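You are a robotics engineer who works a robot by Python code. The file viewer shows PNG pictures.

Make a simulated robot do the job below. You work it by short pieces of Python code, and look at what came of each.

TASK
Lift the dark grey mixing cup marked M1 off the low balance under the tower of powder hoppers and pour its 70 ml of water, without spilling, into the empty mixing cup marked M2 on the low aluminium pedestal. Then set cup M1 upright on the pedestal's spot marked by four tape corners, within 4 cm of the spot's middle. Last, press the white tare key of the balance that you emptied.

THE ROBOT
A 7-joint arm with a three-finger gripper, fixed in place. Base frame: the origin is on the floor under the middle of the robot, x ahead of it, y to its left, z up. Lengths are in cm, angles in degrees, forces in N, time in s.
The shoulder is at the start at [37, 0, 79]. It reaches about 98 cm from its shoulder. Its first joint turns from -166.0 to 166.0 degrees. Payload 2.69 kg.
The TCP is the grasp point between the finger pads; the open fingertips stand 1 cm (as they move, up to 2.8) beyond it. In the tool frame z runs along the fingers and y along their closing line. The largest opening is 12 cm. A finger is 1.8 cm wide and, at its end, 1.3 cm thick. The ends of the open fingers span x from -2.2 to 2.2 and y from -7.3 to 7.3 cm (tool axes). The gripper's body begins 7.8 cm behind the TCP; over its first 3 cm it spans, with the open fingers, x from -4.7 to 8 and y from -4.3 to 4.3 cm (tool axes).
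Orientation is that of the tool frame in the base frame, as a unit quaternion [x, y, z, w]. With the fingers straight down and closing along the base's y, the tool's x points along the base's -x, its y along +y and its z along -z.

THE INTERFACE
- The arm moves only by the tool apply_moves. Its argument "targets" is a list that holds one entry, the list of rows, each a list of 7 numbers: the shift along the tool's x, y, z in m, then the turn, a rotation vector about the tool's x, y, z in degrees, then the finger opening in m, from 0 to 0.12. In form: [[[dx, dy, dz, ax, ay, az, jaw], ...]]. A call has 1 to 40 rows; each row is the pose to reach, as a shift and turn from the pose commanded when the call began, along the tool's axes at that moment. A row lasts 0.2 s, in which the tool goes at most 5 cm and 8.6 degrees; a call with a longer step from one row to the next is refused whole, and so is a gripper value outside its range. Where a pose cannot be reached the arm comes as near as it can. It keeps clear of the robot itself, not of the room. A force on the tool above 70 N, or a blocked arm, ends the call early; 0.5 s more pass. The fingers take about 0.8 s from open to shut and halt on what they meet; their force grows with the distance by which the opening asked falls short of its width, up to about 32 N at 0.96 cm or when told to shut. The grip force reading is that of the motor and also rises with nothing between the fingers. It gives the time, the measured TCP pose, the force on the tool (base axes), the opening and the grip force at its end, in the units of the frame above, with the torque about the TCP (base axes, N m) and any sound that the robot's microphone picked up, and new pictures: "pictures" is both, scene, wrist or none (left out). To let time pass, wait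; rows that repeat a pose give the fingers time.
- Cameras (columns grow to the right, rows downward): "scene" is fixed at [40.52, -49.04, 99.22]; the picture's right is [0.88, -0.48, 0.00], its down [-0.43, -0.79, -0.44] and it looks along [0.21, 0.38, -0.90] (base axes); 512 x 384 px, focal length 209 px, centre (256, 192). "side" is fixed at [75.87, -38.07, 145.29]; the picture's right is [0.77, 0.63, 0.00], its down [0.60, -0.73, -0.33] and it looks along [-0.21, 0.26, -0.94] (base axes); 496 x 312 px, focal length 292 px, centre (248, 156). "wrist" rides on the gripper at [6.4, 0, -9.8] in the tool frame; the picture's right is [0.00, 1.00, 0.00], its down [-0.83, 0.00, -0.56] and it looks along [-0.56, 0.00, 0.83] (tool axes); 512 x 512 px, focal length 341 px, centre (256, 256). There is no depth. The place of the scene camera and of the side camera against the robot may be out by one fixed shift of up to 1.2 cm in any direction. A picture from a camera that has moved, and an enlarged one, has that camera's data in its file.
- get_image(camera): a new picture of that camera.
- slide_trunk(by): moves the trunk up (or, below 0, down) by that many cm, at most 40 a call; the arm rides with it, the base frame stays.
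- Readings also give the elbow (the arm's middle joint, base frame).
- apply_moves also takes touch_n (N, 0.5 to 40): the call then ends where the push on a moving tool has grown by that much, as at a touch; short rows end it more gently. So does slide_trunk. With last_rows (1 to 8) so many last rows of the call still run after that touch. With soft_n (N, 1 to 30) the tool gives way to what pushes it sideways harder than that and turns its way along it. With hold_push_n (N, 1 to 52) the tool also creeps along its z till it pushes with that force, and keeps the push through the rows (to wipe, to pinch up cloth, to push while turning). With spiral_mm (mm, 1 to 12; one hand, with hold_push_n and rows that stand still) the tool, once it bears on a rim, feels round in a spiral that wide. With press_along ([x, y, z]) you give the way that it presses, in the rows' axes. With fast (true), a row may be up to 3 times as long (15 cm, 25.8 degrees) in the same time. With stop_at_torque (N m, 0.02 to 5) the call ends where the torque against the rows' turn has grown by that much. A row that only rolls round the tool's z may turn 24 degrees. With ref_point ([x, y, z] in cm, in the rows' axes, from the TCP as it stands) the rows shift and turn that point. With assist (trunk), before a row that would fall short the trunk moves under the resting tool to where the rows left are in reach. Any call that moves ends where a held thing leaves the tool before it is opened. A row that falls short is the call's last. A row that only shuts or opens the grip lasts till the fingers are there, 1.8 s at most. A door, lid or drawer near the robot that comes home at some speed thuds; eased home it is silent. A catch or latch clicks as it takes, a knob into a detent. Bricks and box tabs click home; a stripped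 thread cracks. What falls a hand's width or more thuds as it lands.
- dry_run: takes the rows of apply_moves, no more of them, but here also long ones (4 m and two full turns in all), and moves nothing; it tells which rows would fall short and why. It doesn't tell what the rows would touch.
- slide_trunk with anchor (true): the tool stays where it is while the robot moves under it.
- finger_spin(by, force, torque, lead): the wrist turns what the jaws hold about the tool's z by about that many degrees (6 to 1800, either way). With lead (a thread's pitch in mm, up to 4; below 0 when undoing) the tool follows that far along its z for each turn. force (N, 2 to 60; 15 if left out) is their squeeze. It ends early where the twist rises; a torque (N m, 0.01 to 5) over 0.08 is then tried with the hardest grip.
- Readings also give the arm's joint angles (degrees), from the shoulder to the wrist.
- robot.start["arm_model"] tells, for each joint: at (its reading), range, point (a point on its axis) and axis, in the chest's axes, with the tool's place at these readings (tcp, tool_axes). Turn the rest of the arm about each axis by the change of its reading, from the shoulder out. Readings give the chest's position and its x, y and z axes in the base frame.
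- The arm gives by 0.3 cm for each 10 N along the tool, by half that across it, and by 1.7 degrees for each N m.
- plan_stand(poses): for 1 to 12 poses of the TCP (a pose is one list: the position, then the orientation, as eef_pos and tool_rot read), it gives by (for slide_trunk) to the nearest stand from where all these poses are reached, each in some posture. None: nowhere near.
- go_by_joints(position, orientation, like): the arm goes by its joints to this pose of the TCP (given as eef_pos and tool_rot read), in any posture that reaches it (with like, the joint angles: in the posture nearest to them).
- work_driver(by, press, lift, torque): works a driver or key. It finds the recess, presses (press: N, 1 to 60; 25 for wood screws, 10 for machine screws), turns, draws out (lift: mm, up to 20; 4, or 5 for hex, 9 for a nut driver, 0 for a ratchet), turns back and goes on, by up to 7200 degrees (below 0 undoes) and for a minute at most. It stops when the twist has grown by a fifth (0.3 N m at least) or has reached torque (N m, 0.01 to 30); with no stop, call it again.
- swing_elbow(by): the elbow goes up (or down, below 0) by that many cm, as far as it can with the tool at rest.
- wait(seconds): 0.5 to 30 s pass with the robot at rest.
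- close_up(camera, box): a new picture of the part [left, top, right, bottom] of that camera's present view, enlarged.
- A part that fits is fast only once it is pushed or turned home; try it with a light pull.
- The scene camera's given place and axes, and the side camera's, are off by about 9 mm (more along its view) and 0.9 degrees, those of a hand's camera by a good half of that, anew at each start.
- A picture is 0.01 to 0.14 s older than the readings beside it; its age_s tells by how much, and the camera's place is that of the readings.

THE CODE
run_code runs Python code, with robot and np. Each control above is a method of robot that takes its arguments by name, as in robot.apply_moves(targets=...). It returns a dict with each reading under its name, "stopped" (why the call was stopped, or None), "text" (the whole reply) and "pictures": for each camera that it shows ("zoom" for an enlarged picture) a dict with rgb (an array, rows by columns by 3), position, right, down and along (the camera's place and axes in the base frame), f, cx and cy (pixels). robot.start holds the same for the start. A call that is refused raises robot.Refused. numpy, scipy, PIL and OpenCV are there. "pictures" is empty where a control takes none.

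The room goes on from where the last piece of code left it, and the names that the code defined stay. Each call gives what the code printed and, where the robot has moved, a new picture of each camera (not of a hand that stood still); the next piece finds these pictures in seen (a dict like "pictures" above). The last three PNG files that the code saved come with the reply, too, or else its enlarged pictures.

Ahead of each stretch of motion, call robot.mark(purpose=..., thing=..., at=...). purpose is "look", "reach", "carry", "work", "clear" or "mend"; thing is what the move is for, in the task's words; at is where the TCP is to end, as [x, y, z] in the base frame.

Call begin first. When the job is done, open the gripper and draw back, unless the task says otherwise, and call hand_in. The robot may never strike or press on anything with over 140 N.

Request:
begin()

```text
The code runs in /workdir/runs/start0.
t: 0.0
eef_pos: [69.91, -8.92, 61.52]
tool_rot: [0.0, 1.0, 0.001, -0.001]
force: [0.7, -0.2, 0.7]
moment: [0.01, -0.01, 0.03]
opening: 11.99
grasp_force: 0.0
joint angles: [32.4, 18.8, 19.3, 137.0, -14.1, 25.9, -1.3]
elbow: [51.31, -7.63, 114.98]
trunk travel left (down, up): [-8.7, 49.9]
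chest position: [37.17, -0.02, 78.82]
chest axes: [[1.0, 0.0002, -0.0013], [-0.0002, 1.0, 0.0], [0.0013, 0.0, 1.0]]
at 0 s; pictures: scene, wrist, side
```

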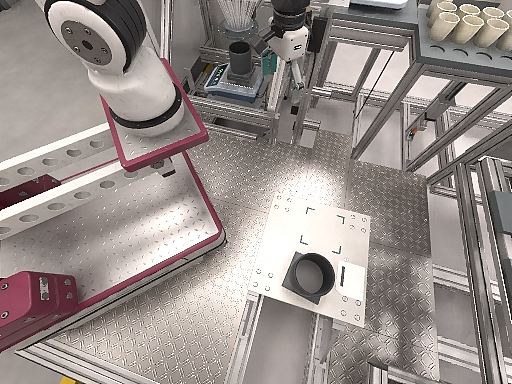

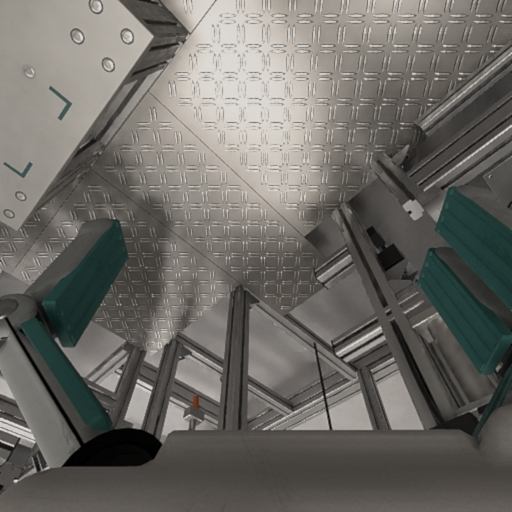

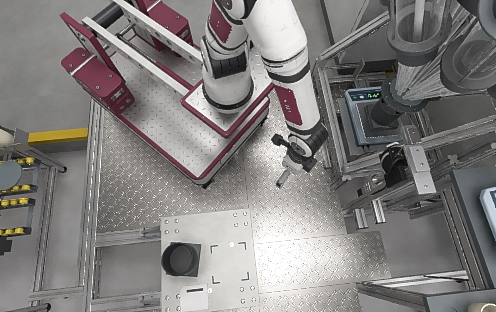

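```python
print(robot.start.keys())
print(robot.start['arm_model'])
print(robot.start['text'])
for k,v in robot.start['pictures'].items():
    print(k,{a:b for a,b in v.items() if a!='rgb'})
a=robot.close_up(camera='scene',box=[190,0,318,128])
b=robot.close_up(camera='side',box=[320,60,448,188])
c=robot.close_up(camera='scene',box=[240,180,400,340])
for z in (a,b,c):
    print({k:v for k,v in z['pictures']['zoom'].items() if k!='rgb'}, z['pictures']['zoom']['rgb'].shape)
```

```text
dict_keys(['stopped', 'text', 't', 'eef_pos', 'tool_rot', 'force', 'moment', 'opening', 'grasp_force', 'joint angles', 'elbow', 'trunk travel left (down, up)', 'chest position', 'chest axes', 'pictures', 'arm_model'])
{'at': [32.43, 18.76, 19.33, 136.98, -14.11, 25.92, -1.33], 'range': [[-164.0, 164.0], [-84.0, 118.0], [-147.0, 147.0], [2.0, 147.0], [-164.0, 164.0], [-115.0, 115.0], [-172.0, 172.0]], 'point': [[-0.08, 0.0, -15.61], [-0.1, 0.0, 0.17], [3.08, -2.03, 11.32], [14.09, -7.53, 36.16], [22.3, -8.66, 27.79], [32.67, -8.9, 6.54], [32.68, -8.9, -0.46]], 'axis': [[0.0013, 0.0, -1.0], [0.5362, 0.8441, 0.0007], [0.2702, -0.1724, 0.9472], [0.2413, 0.9646, 0.1067], [0.4384, -0.0102, -0.8987], [0.0229, 0.9997, -0.0002], [0.0016, -0.0002, -1.0]], 'slides': [False, False, False, False, False, False, False], 'tcp': [32.71, -8.9, -17.0], 'tool_axes': [[-1.0, -0.0002, -0.0016], [-0.0002, 1.0, -0.0002], [0.0016, -0.0002, -1.0]]}
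t: 0.0
eef_pos: [69.91, -8.92, 61.52]
tool_rot: [0.0, 1.0, 0.001, -0.001]
force: [0.7, -0.2, 0.7]
moment: [0.01, -0.01, 0.03]
opening: 11.99
grasp_force: 0.0
joint angles: [32.4, 18.8, 19.3, 137.0, -14.1, 25.9, -1.3]
elbow: [51.31, -7.63, 114.98]
trunk travel left (down, up): [-8.7, 49.9]
chest position: [37.17, -0.02, 78.82]
chest axes: [[1.0, 0.0002, -0.0013], [-0.0002, 1.0, 0.0], [0.0013, 0.0, 1.0]]
scene {'position': array([ 40.52, -49.04,  99.22]), 'right': array([ 0.877 , -0.4805,  0.    ]), 'down': array([-0.4319, -0.7882, -0.4384]), 'along': array([ 0.2106,  0.3845, -0.8988]), 'f': 208.6, 'cx': 256.0, 'cy': 192.0, 'age_s': 0.131}
wrist {'position': array([63.39, -8.93, 71.3 ]), 'right': array([-5.4e-03,  1.0e+00,  5.0e-04]), 'down': array([0.8319, 0.0042, 0.555 ]), 'along': array([ 0.5549,  0.0034, -0.8319]), 'f': 341.1, 'cx': 256.0, 'cy': 256.0, 'age_s': 0.109}
side {'position': array([ 75.87, -38.07, 145.29]), 'right': array([0.7748, 0.6322, 0.    ]), 'down': array([ 0.5961, -0.7305, -0.3331]), 'along': array([-0.2106,  0.2581, -0.9429]), 'f': 292.0, 'cx': 248.0, 'cy': 156.0, 'age_s': 0.114}
{'position': array([ 40.52, -49.04,  99.22]), 'right': array([ 0.877 , -0.4805,  0.    ]), 'down': array([-0.4319, -0.7882, -0.4384]), 'along': array([ 0.2106,  0.3845, -0.8988]), 'f': 625.8, 'cx': 262.0, 'cy': 576.0, 'age_s': 0.131} (384, 512, 3)
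{'position': array([ 75.87, -38.07, 145.29]), 'right': array([0.7748, 0.6322, 0.    ]), 'down': array([ 0.5961, -0.7305, -0.3331]), 'along': array([-0.2106,  0.2581, -0.9429]), 'f': 711.8, 'cx': -83.5, 'cy': 234.0, 'age_s': 0.114} (312, 496, 3)
{'position': array([ 40.52, -49.04,  99.22]), 'right': array([ 0.877 , -0.4805,  0.    ]), 'down': array([-0.4319, -0.7882, -0.4384]), 'along': array([ 0.2106,  0.3845, -0.8988]), 'f': 500.6, 'cx': 102.4, 'cy': 28.8, 'age_s': 0.131} (384, 512, 3)
at 0 s; pictures: 002_zoom.png, 003_zoom.png, 004_zoom.png
```

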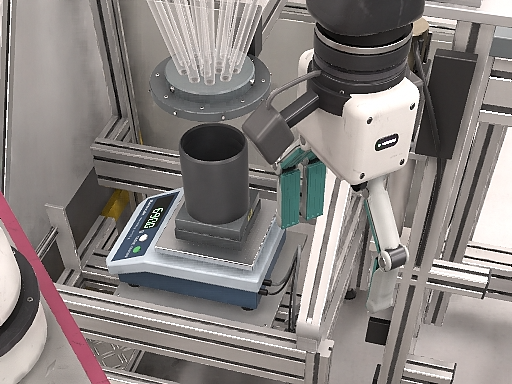

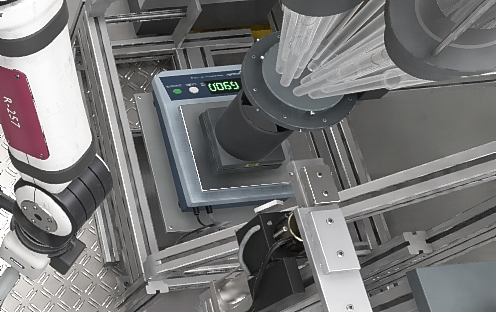

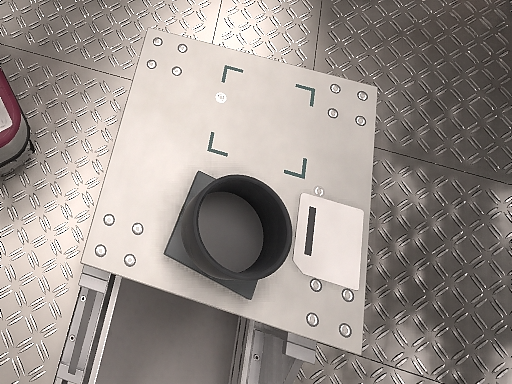

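```python
from PIL import Image, ImageDraw
import cv2
Z={}
def zoom(cam,box,name,scale=2):
    z=robot.close_up(camera=cam,box=box)['pictures']['zoom']
    Z[name]=z
    im=Image.fromarray(z['rgb']); im=im.resize((im.width*scale,im.height*scale),Image.LANCZOS)
    z['scale']=scale
    im.save(name+'.png')
    return z
zoom('scene',[196,30,292,102],'sA')
zoom('side',[336,80,448,150],'dA')
zoom('scene',[140,0,360,165],'sB')
```

```text
at 0 s; pictures: sA.png, dA.png, sB.png
```

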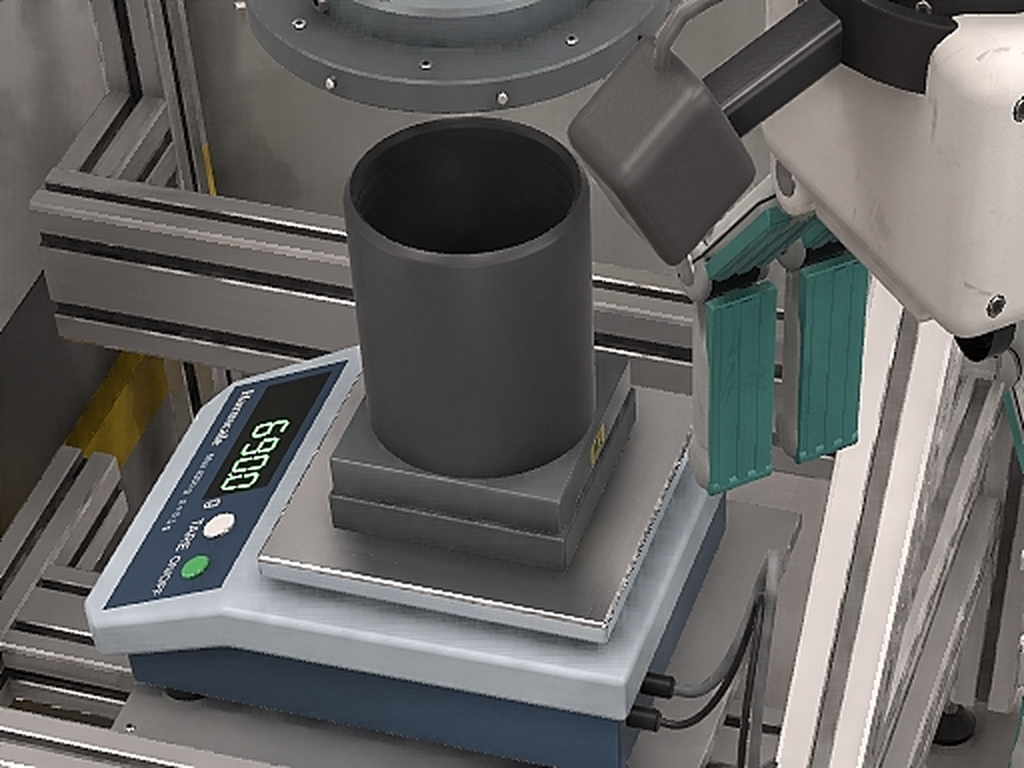

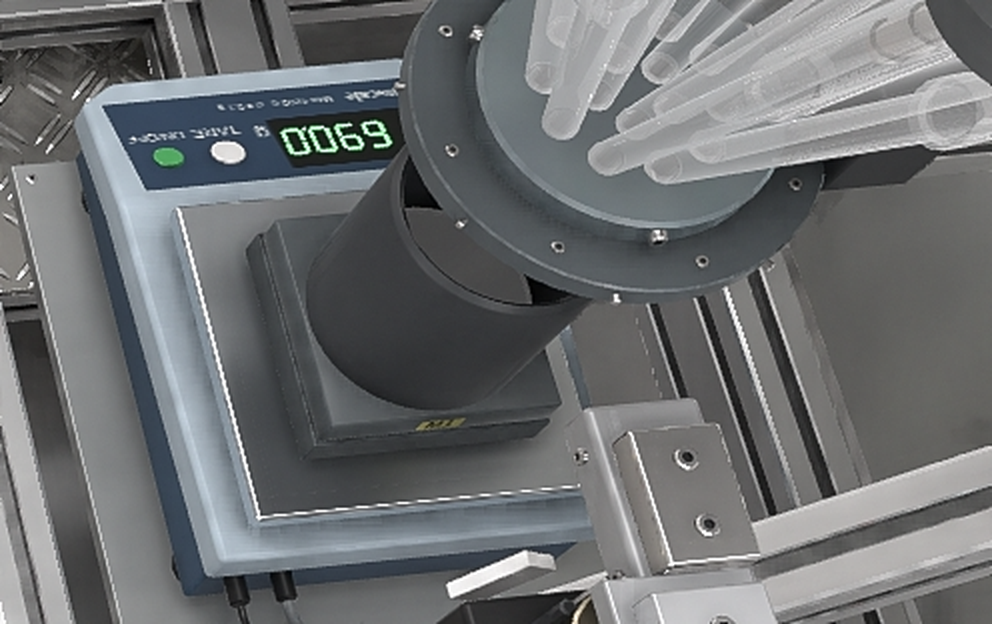

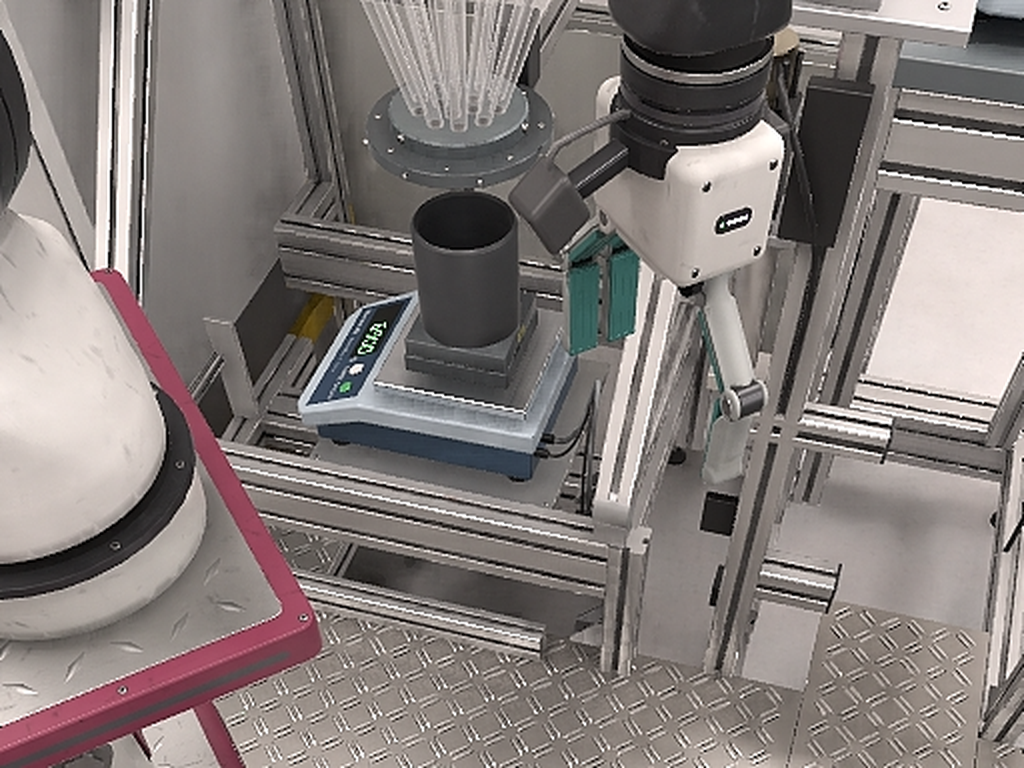

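```python
np.set_printoptions(precision=2,suppress=True)
def ray(z,p):
    if isinstance(z,str): z=Z[z]
    s=z.get('scale',1)
    u=p[0]/s; v=p[1]/s
    d=np.array(z['along'])+np.array(z['right'])*(u-z['cx'])/z['f']+np.array(z['down'])*(v-z['cy'])/z['f']
    return np.array(z['position'],float),d/np.linalg.norm(d)
def tri(*obs):
    A=np.zeros((3,3));b=np.zeros(3);R_=[]
    for z,p in obs:
        o,d=ray(z,p);M=np.eye(3)-np.outer(d,d);A+=M;b+=M@o;R_.append((o,M))
    x=np.linalg.solve(A,b)
    return x,[round(float(np.linalg.norm(M@(x-o))),2) for o,M in R_]
def onz(z,p,h):
    o,d=ray(z,p);return o+d*(h-o[2])/d[2]
def proj(z,X):
    if isinstance(z,str): z=Z[z]
    s=z.get('scale',1);X=np.array(X,float)-z['position']
    w=X@z['along']
    return np.stack([(X@z['right']/w*z['f']+z['cx'])*s,(X@z['down']/w*z['f']+z['cy'])*s],-1)
for n,p,q in [('tare',(219,525),(228,152)),('onoff',(195,567),(168,157)),('pan front-left',(260,560),(177,208)),('pan front right',(607,628),(258,519)),
  ('base top FL',(331,457),(273,222)),('base top FR',(561,503),(336,427)),('base bottom FR',(565,568),(311,459)),('base top BR',(630,360),(560,402)),('M1 label',(598,443),(441,424)),('plate screw',(130,728),(30,179)),
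  ('ring screw',(331,83),(400,87)),('ring screw2',(503,98),(461,224)),('ring top screw',(426,65),(452,150)),('ring top screw2',(572,39),(558,246)),('ring top screw0',(299,23),(446,31))]:
    print(n,*tri(('sA',p),('dA',q)))
zoom('scene',[236,185,396,335],'sP')
zoom('side',[140,200,300,312],'dP')
zoom('side',[270,30,496,250],'dB')
```

```text
tare [71.7  51.47 25.29] [0.19, 0.19]
onoff [69.4  49.24 25.23] [0.19, 0.19]
pan front-left [71.51 45.41 27.35] [0.15, 0.15]
pan front right [83.96 33.16 27.29] [0.18, 0.18]
base top FL [75.73 44.95 31.42] [0.24, 0.24]
base top FR [84.05 37.65 30.8 ] [0.24, 0.24]
base bottom FR [84.21 37.67 27.35] [0.29, 0.29]
base top BR [91.92 45.61 30.78] [0.1, 0.1]
M1 label [87.99 41.39 30.25] [0.22, 0.22]
plate screw [63.88 47.64 19.13] [0.19, 0.19]
ring screw [76.49 41.49 48.73] [0.25, 0.25]
ring screw2 [81.93 37.27 48.76] [0.23, 0.23]
ring top screw [79.79 39.64 49.39] [0.23, 0.23]
ring top screw2 [85.56 38.36 49.47] [0.21, 0.21]
ring top screw0 [76.6  44.53 49.47] [0.22, 0.22]
at 0 s; pictures: sP.png, dP.png, dB.png
```

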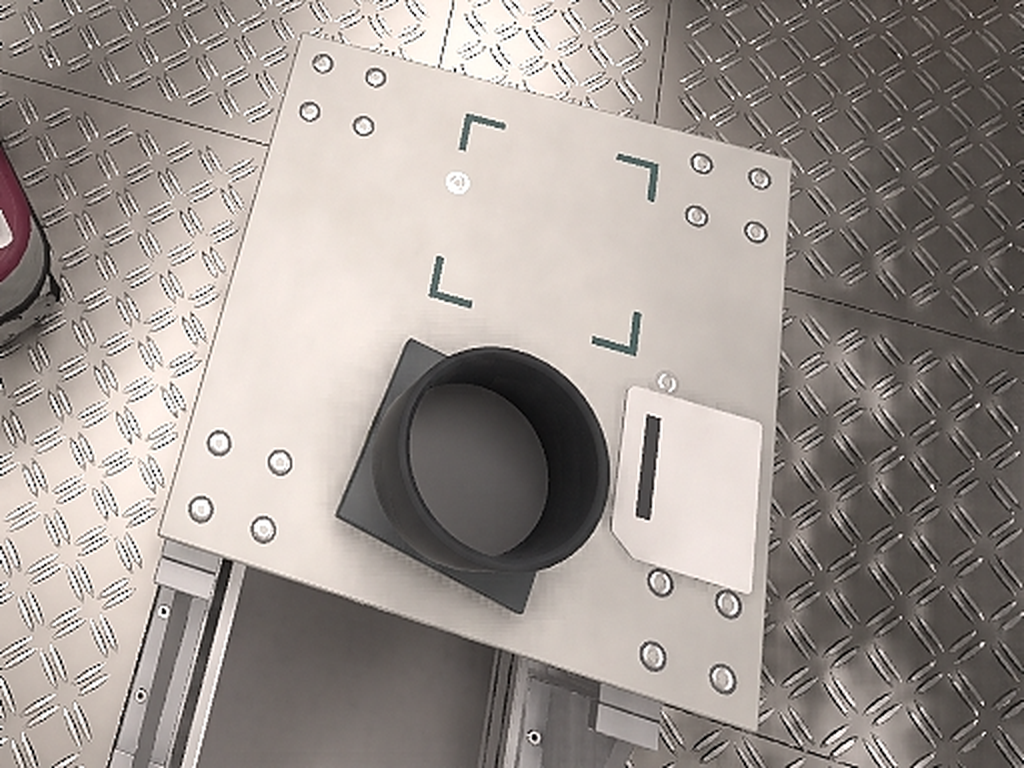

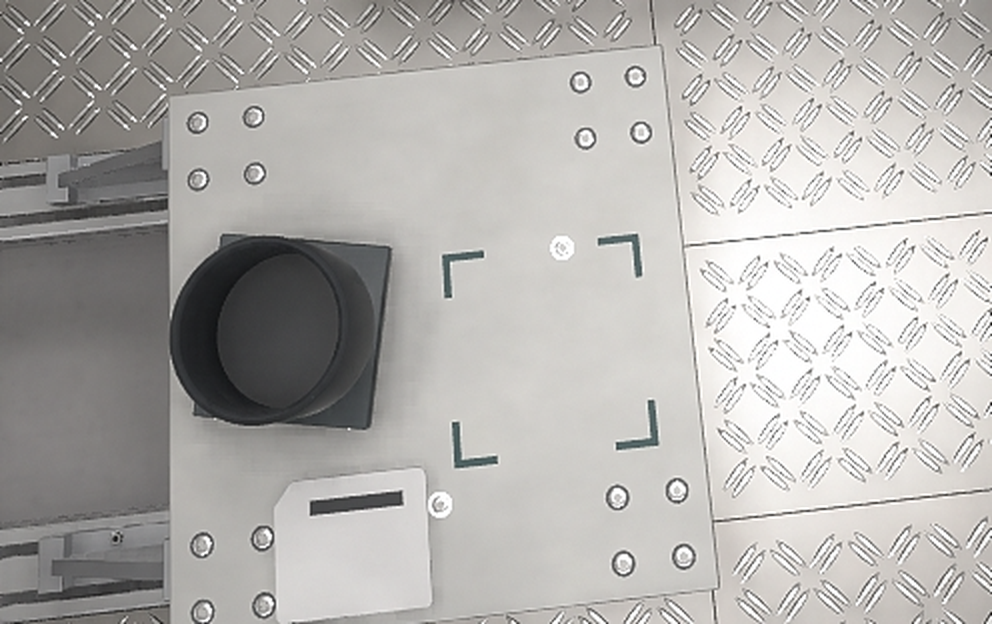

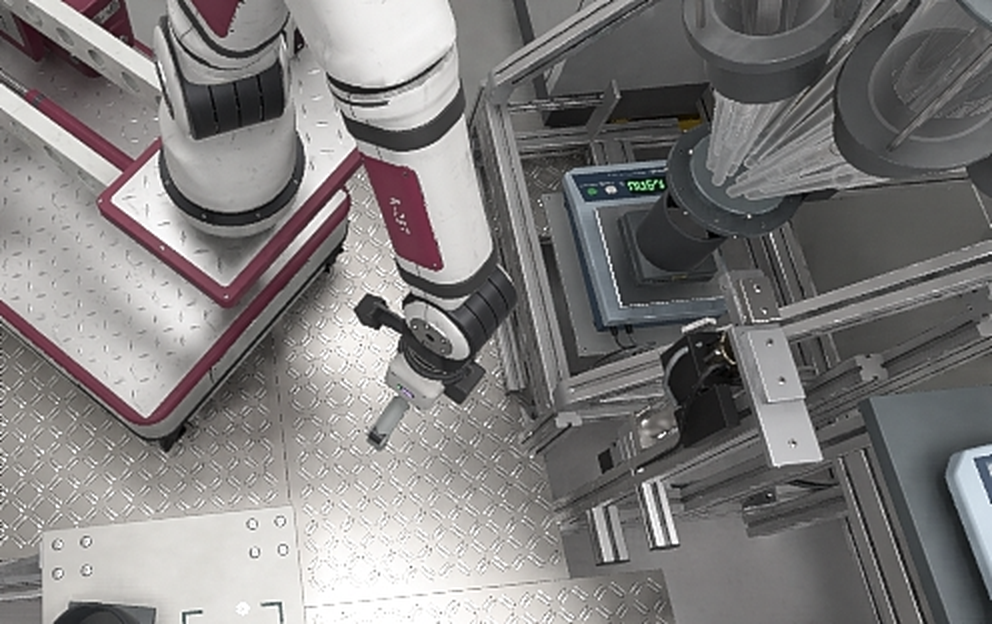

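```python
PP=[('s1',(322,63),(635,76)),('s2',(375,77),(641,132)),('s3',(309,111),(581,82)),('s4',(363,126),(585,138)),('s5',(457,182),(562,247)),
('t1',(467,115),(638,235)),('t2',(658,163),(658,445)),('t3',(430,295),(443,256)),('t4',(636,355),(455,467)),
('c1',(301,34),(661,44)),('c2',(792,159),(719,588)),('c3',(160,535),(170,97)),
('s6',(702,163),(677,490)),('s7',(759,178),(684,555)),('s8',(696,216),(618,497)),('s9',(756,231),(623,563)),
('s10',(218,442),(254,116)),('s11',(280,462),(255,173)),('s12',(201,509),(197,122)),('s13',(263,529),(198,179)),
('s14',(659,582),(263,538)),('s15',(728,604),(264,604)),('s16',(653,655),(202,545)),('s17',(722,678),(203,611)),
('m2 b1',(410,339),(391,247)),('m2 b2',(336,515),(222,235)),('m2 b3',(524,613),(193,414))]
for n,p,q in PP: print(n,*tri(('sP',p),('dP',q)))
zoom('wrist',[0,0,240,240],'wP')
zoom('wrist',[0,0,512,512],'w0')
zoom('scene',[240,0,400,120],'sG')
```

```text
s1 [ 63.87 -25.15  28.08] [0.52, 0.52]
s2 [ 66.71 -27.9   27.92] [0.51, 0.51]
s3 [ 61.14 -27.88  27.9 ] [0.53, 0.53]
s4 [ 63.9  -30.71  27.88] [0.52, 0.52]
s5 [ 67.45 -37.35  27.69] [0.51, 0.51]
t1 [ 71.02 -33.45  27.5 ] [0.46, 0.46]
t2 [ 80.64 -42.97  27.65] [0.48, 0.48]
t3 [ 61.44 -42.99  27.46] [0.54, 0.54]
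t4 [ 71.08 -52.62  27.21] [0.44, 0.44]
c1 [ 63.85 -22.2   27.71] [0.47, 0.47]
c2 [ 89.18 -47.2   27.53] [0.39, 0.39]
c3 [ 38.9  -47.21  27.03] [0.58, 0.58]
s6 [ 83.38 -44.38  27.57] [0.4, 0.4]
s7 [ 86.2  -47.14  27.48] [0.38, 0.38]
s8 [ 80.65 -47.19  27.28] [0.42, 0.42]
s9 [ 83.41 -49.99  27.53] [0.41, 0.41]
s10 [ 44.6  -44.31  27.49] [0.62, 0.62]
s11 [ 47.41 -47.16  27.28] [0.57, 0.57]
s12 [ 41.79 -47.18  27.54] [0.6, 0.6]
s13 [ 44.56 -49.98  27.15] [0.6, 0.6]
s14 [ 64.11 -63.98  26.34] [0.46, 0.46]
s15 [ 66.91 -66.8   26.54] [0.39, 0.39]
s16 [ 61.3  -66.83  26.37] [0.46, 0.46]
s17 [ 64.11 -69.66  26.31] [0.4, 0.4]
m2 b1 [ 58.41 -44.79  28.46] [0.5, 0.5]
m2 b2 [ 48.77 -51.48  28.14] [0.63, 0.63]
m2 b3 [ 55.5  -61.04  28.44] [0.46, 0.46]
at 0 s; pictures: wP.png, w0.png, sG.png
```

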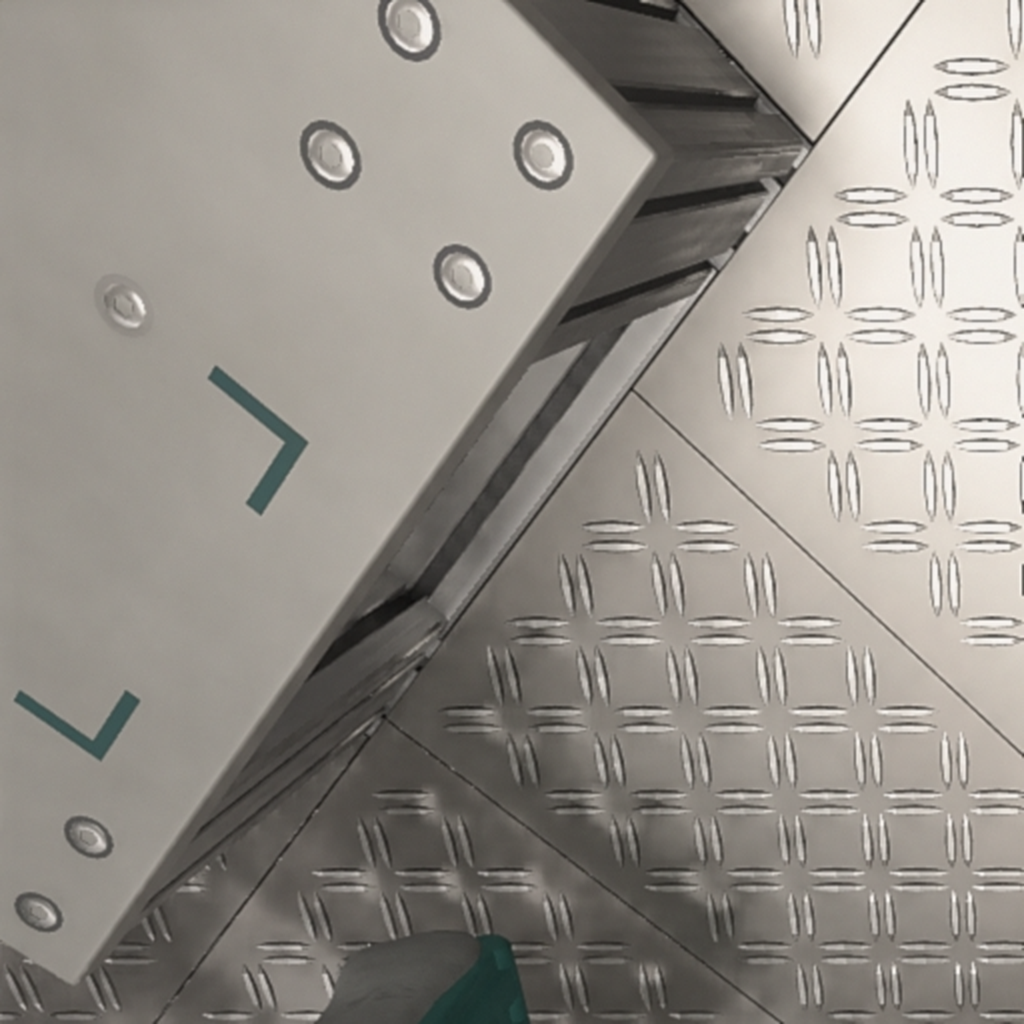

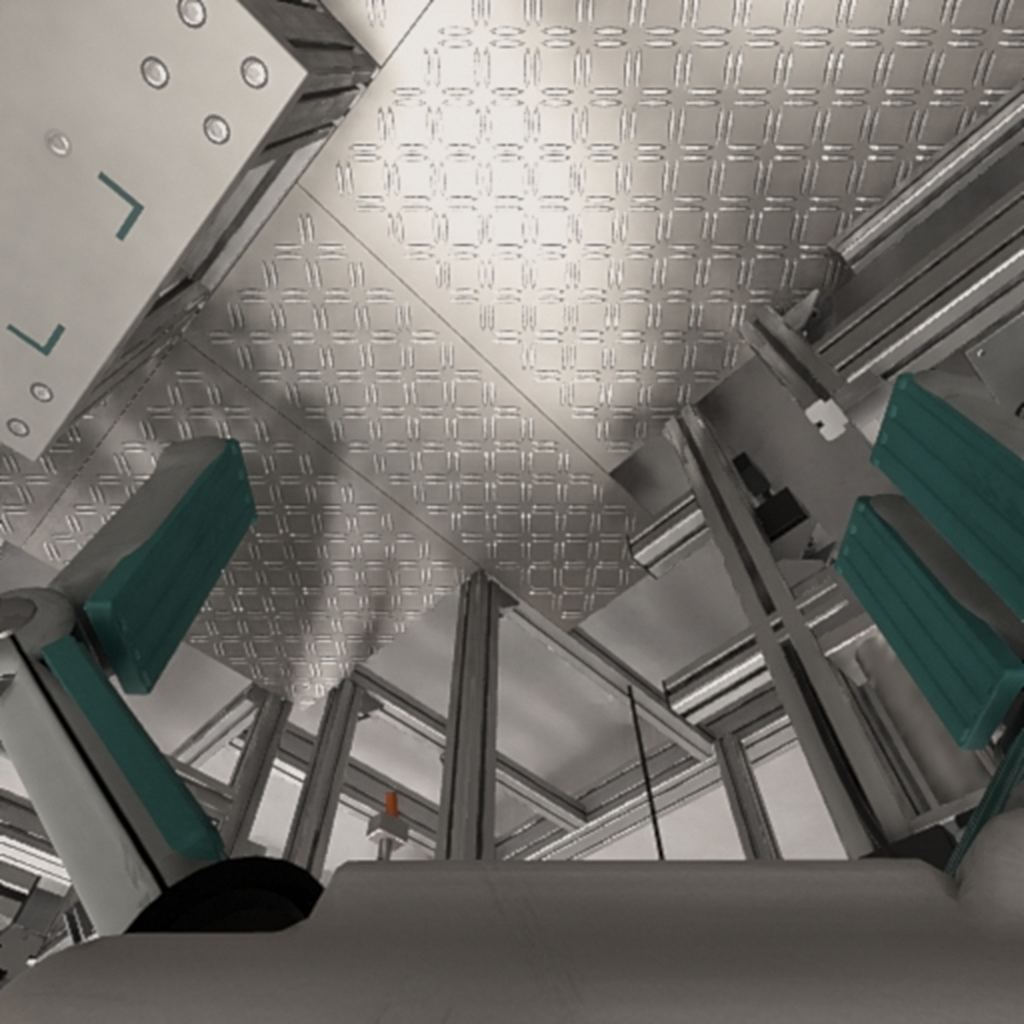

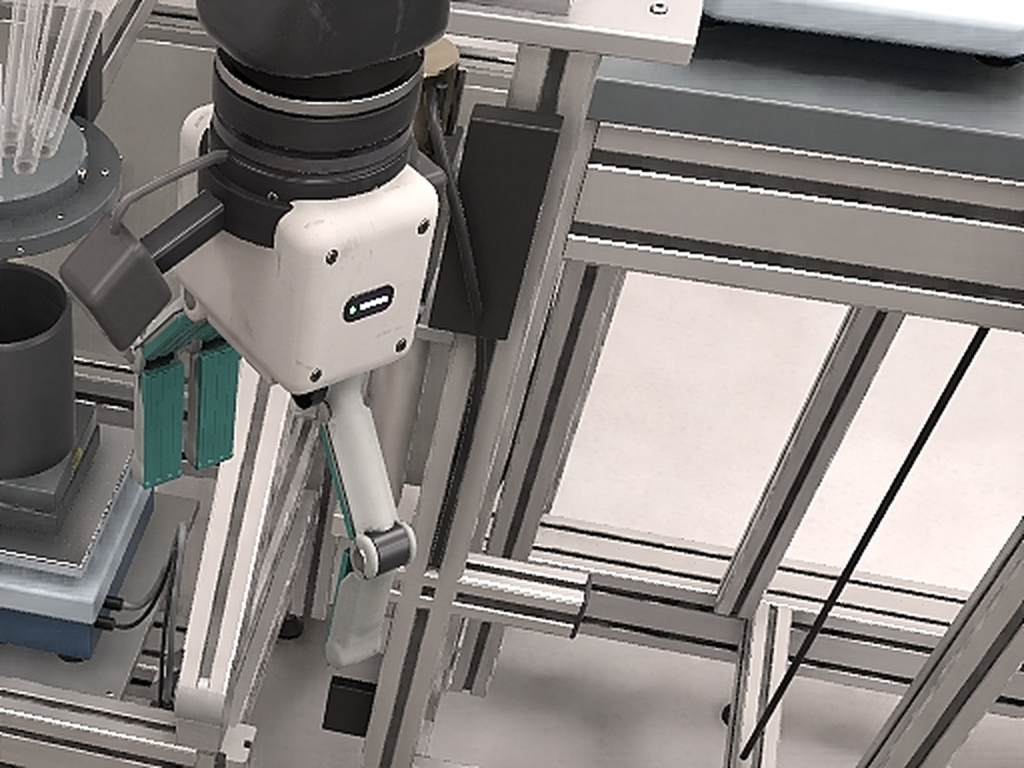

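```python
zoom('side',[300,110,440,230],'dC')
zoom('side',[296,20,440,130],'dD')
zoom('scene',[170,70,330,190],'sC')
```

```text
at 0 s; pictures: dC.png, dD.png, sC.png
```

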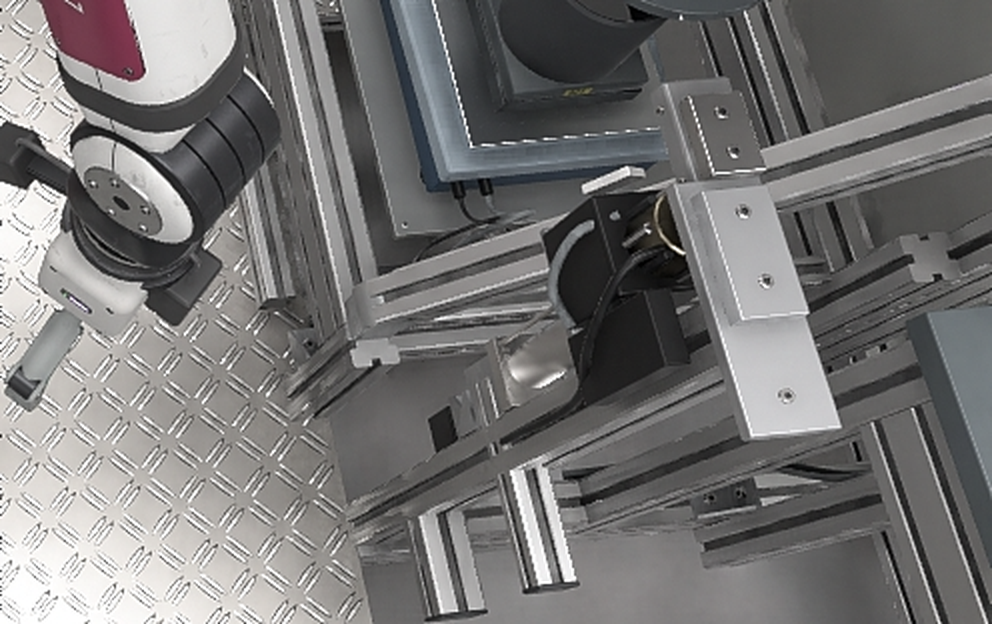

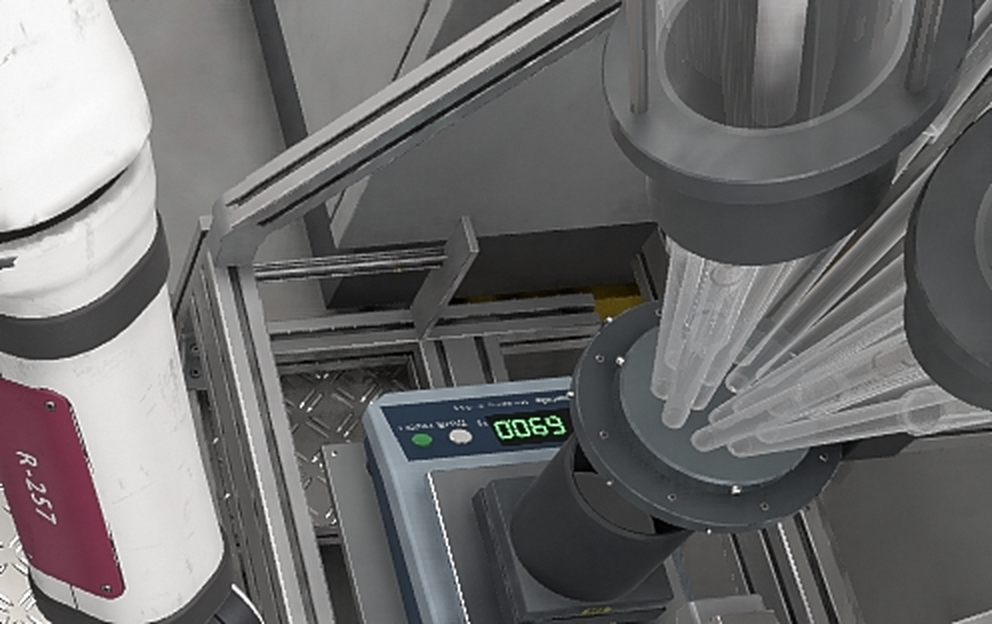

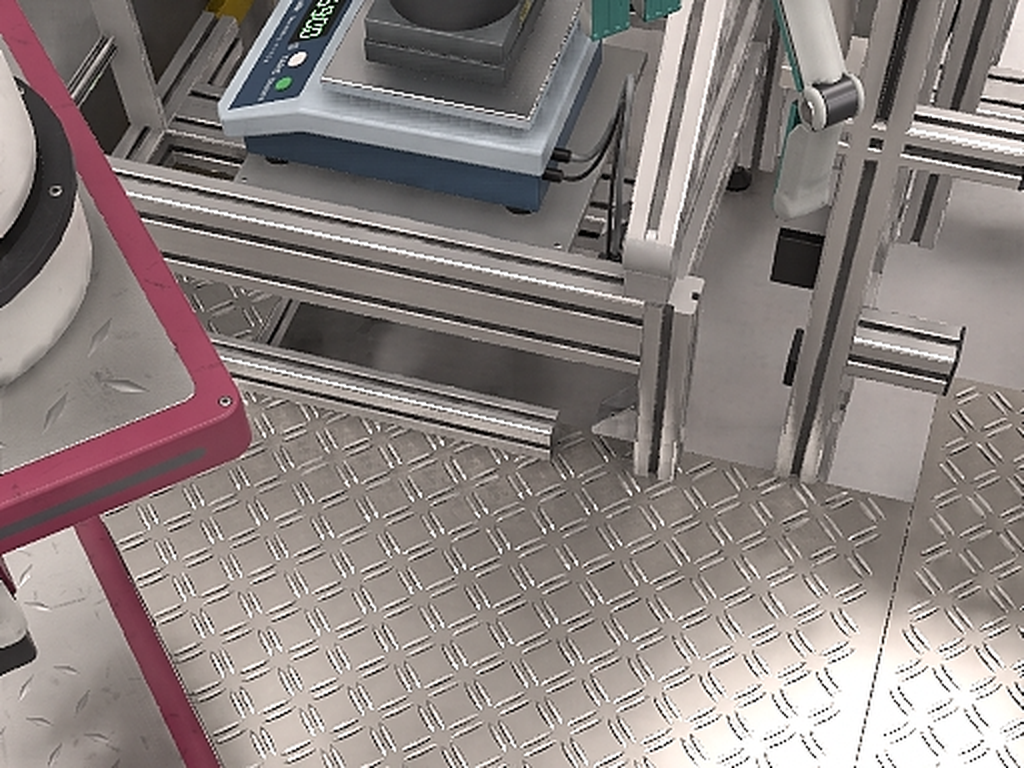

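```python
from scipy.spatial.transform import Rotation as Rot, Slerp
from scipy.optimize import least_squares
def kind(n): return {'s':'scene','d':'side','w':'wrist'}[n[0]]
CORR={k:np.zeros(6) for k in ('scene','side','wrist')}
def cam(n,C=None):
    C=CORR if C is None else C
    z=Z[n]; c=C[kind(n)]
    M=np.stack([z['right'],z['down'],z['along']],1)
    M2=M@Rot.from_rotvec(np.radians(c[:3])).as_matrix()
    o=dict(z); o['right'],o['down'],o['along']=M2.T; o['position']=np.array(z['position'])+M@c[3:]
    return o
OBS={}
for n,p,q in PP: OBS[n]=[('sP',p),('dP',q)]
for n,p in [('s1',(543,154)),('s2',(462,276)),('s3',(409,25)),('s4',(330,154)),('s5',(124,305)),('t1',(308,443)),('t2',(101,761)),('c1',(657,155)),('c2',(76,983)),('s6',(89,837)),('s7',(39,912))]: OBS[n].append(('wP',p))
for n,p,q in [('tare',(219,525),(228,152)),('onoff',(195,567),(168,157)),('panFL',(260,560),(177,208)),('panFR',(607,628),(258,519)),('label',(598,443),(441,424)),('pscrew',(130,728),(30,179)),
  ('r1',(331,83),(400,87)),('r2',(503,98),(461,224)),('r3',(426,65),(452,150)),('r4',(572,39),(558,246)),('r5',(299,23),(446,31))]: OBS[n]=[('sA',p),('dA',q)]
OBS['pscrew2']=[('sC',(558,245)),('dC',(404,224)),('w0',(981,353))]
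OBS['cap']=[('sC',(685,296)),('dC',(374,352)),('w0',(826,420))]
OBS['f1']=[('sC',(914,502)),('w0',(610,474))]
KNOWN=[]
LEVEL=[['s%d'%i for i in range(1,18) if i!=5],['t1','t2','t3','t4','c1','c2','c3'],['panFL','panFR'],['pscrew','pscrew2'],['r3','r4','r5']]
def bundle(verbose=True):
    names=list(OBS)
    X0=np.array([tri(*[(cam(c),p) for c,p in OBS[n]])[0] for n in names])
    def unpack(x): return {k:x[6*i:6*i+6] for i,k in enumerate(('scene','side','wrist'))},x[18:].reshape(-1,3)
    def res(x):
        C,X=unpack(x); r=[]
        cs={n:cam(n,C) for n in Z}
        for n,P in zip(names,X):
            for c,p in OBS[n]:
                z=cs[c]; r+=list((proj(z,P)-p)/(z['f']*z.get('scale',1))/0.0009)
        for c,p,P,s in KNOWN:
            z=cs[c]; r+=list((proj(z,P)-p)/(z['f']*z.get('scale',1))*np.linalg.norm(P-z['position'])/s)
        for g in LEVEL:
            h=np.array([X[names.index(n),2] for n in g]); r+=list((h-h.mean())/0.06)
        for k,(a,b) in dict(scene=(0.55,0.8),side=(0.55,0.8),wrist=(0.3,0.3)).items():
            r+=list(C[k][:3]/a)+list(C[k][3:]/b)
        return np.array(r)
    s=least_squares(res,np.r_[np.concatenate([CORR[k] for k in ('scene','side','wrist')]),X0.ravel()],loss='soft_l1',f_scale=2)
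    C,X=unpack(s.x); CORR.update(C)
    P=dict(zip(names,X))
    if verbose:
        print(s.cost,C)
        for n in names: print(n,P[n],T(*OBS[n])[1])
    return P
def T(*obs): return tri(*[(cam(c),p) for c,p in obs])
PT=bundle()
print('finger tips',T(('sG',(148,487)),('w0',(903,376))),T(('sG',(182,481)),('w0',(873,463))),T(('sG',(199,469)),('w0',(864,498))),T(('sG',(232,462)),('w0',(837,564))))
```

```text
15.538041105755932 {'scene': array([ 0.02, -0.58, -0.07,  0.49,  0.67,  0.92]), 'side': array([ 0.28,  0.05,  0.13,  1.12, -0.3 , -0.3 ]), 'wrist': array([-0.08, -0.04,  0.17, -0.04, -0.06, -0.15])}
s1 [ 64.11 -23.79  24.4 ] [0.02, 0.03, 0.02]
s2 [ 67.01 -26.68  24.39] [0.01, 0.03, 0.02]
s3 [ 61.28 -26.69  24.4 ] [0.04, 0.03, 0.02]
s4 [ 64.12 -29.58  24.39] [0.01, 0.02, 0.02]
s5 [ 67.75 -36.47  24.41] [0.02, 0.02, 0.01]
t1 [ 71.43 -32.43  24.19] [0.02, 0.02, 0.01]
t2 [ 81.36 -42.28  24.27] [0.04, 0.06, 0.03]
t3 [ 61.59 -42.28  24.22] [0.02, 0.02]
t4 [ 71.45 -52.18  24.23] [0.02, 0.02]
c1 [ 64.11 -20.76  24.19] [0.03, 0.03, 0.03]
c2 [ 90.05 -46.57  24.2 ] [0.06, 0.03, 0.04]
c3 [ 38.43 -46.69  24.21] [0.04, 0.04]
s6 [ 84.1  -43.7   24.38] [0.02, 0.02, 0.01]
s7 [ 86.96 -46.55  24.4 ] [0.03, 0.03, 0.03]
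s8 [ 81.18 -46.59  24.38] [0.01, 0.01]
s9 [ 84.1  -49.46  24.4 ] [0.01, 0.01]
s10 [ 44.25 -43.67  24.39] [0.02, 0.02]
s11 [ 47.16 -46.61  24.39] [0.01, 0.01]
s12 [ 41.38 -46.63  24.39] [0.0, 0.0]
s13 [ 44.26 -49.49  24.39] [0.01, 0.01]
s14 [ 64.16 -63.6   24.38] [0.02, 0.02]
s15 [ 67.04 -66.51  24.39] [0.02, 0.02]
s16 [ 61.33 -66.5   24.39] [0.02, 0.02]
s17 [ 64.17 -69.35  24.39] [0.01, 0.01]
m2 b1 [ 58.46 -44.17  25.52] [0.03, 0.03]
m2 b2 [ 48.58 -50.98  25.62] [0.06, 0.06]
m2 b3 [ 55.46 -60.69  26.45] [0.04, 0.04]
tare [72.25 56.45 20.97] [0.03, 0.03]
onoff [69.85 54.14 20.89] [0.02, 0.02]
panFL [72.08 50.07 23.13] [0.03, 0.03]
panFR [85.03 37.12 23.13] [0.06, 0.06]
label [89.22 45.7  26.24] [0.01, 0.01]
pscrew [64.07 52.65 14.37] [0.03, 0.03]
r1 [77.33 45.64 45.64] [0.03, 0.03]
r2 [82.99 41.2  45.66] [0.01, 0.01]
r3 [80.75 43.63 46.37] [0.0, 0.0]
r4 [86.77 42.33 46.38] [0.03, 0.03]
r5 [77.46 48.86 46.38] [0.02, 0.02]
pscrew2 [84.74 32.04 14.37] [0.07, 0.03, 0.1]
cap [88.94 17.93 18.76] [0.08, 0.07, 0.12]
f1 [107.31   3.67  -3.12] [0.01, 0.01]
finger tips (array([68.21, -1.97, 59.82]), [0.18, 0.18]) (array([70.4 , -1.41, 59.01]), [0.09, 0.09]) (array([71.11, -1.56, 59.38]), [0.16, 0.16]) (array([73.03, -1.45, 59.04]), [0.06, 0.06])
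at 0 s; pictures: none, as the robot has not moved
```

```python
zoom('side',[240,180,420,293],'dF')
zoom('scene',[290,120,450,240],'sF')
zoom('side',[262,125,342,195],'dG')
```

```text
at 0 s; pictures: dF.png, sF.png, dG.png
```

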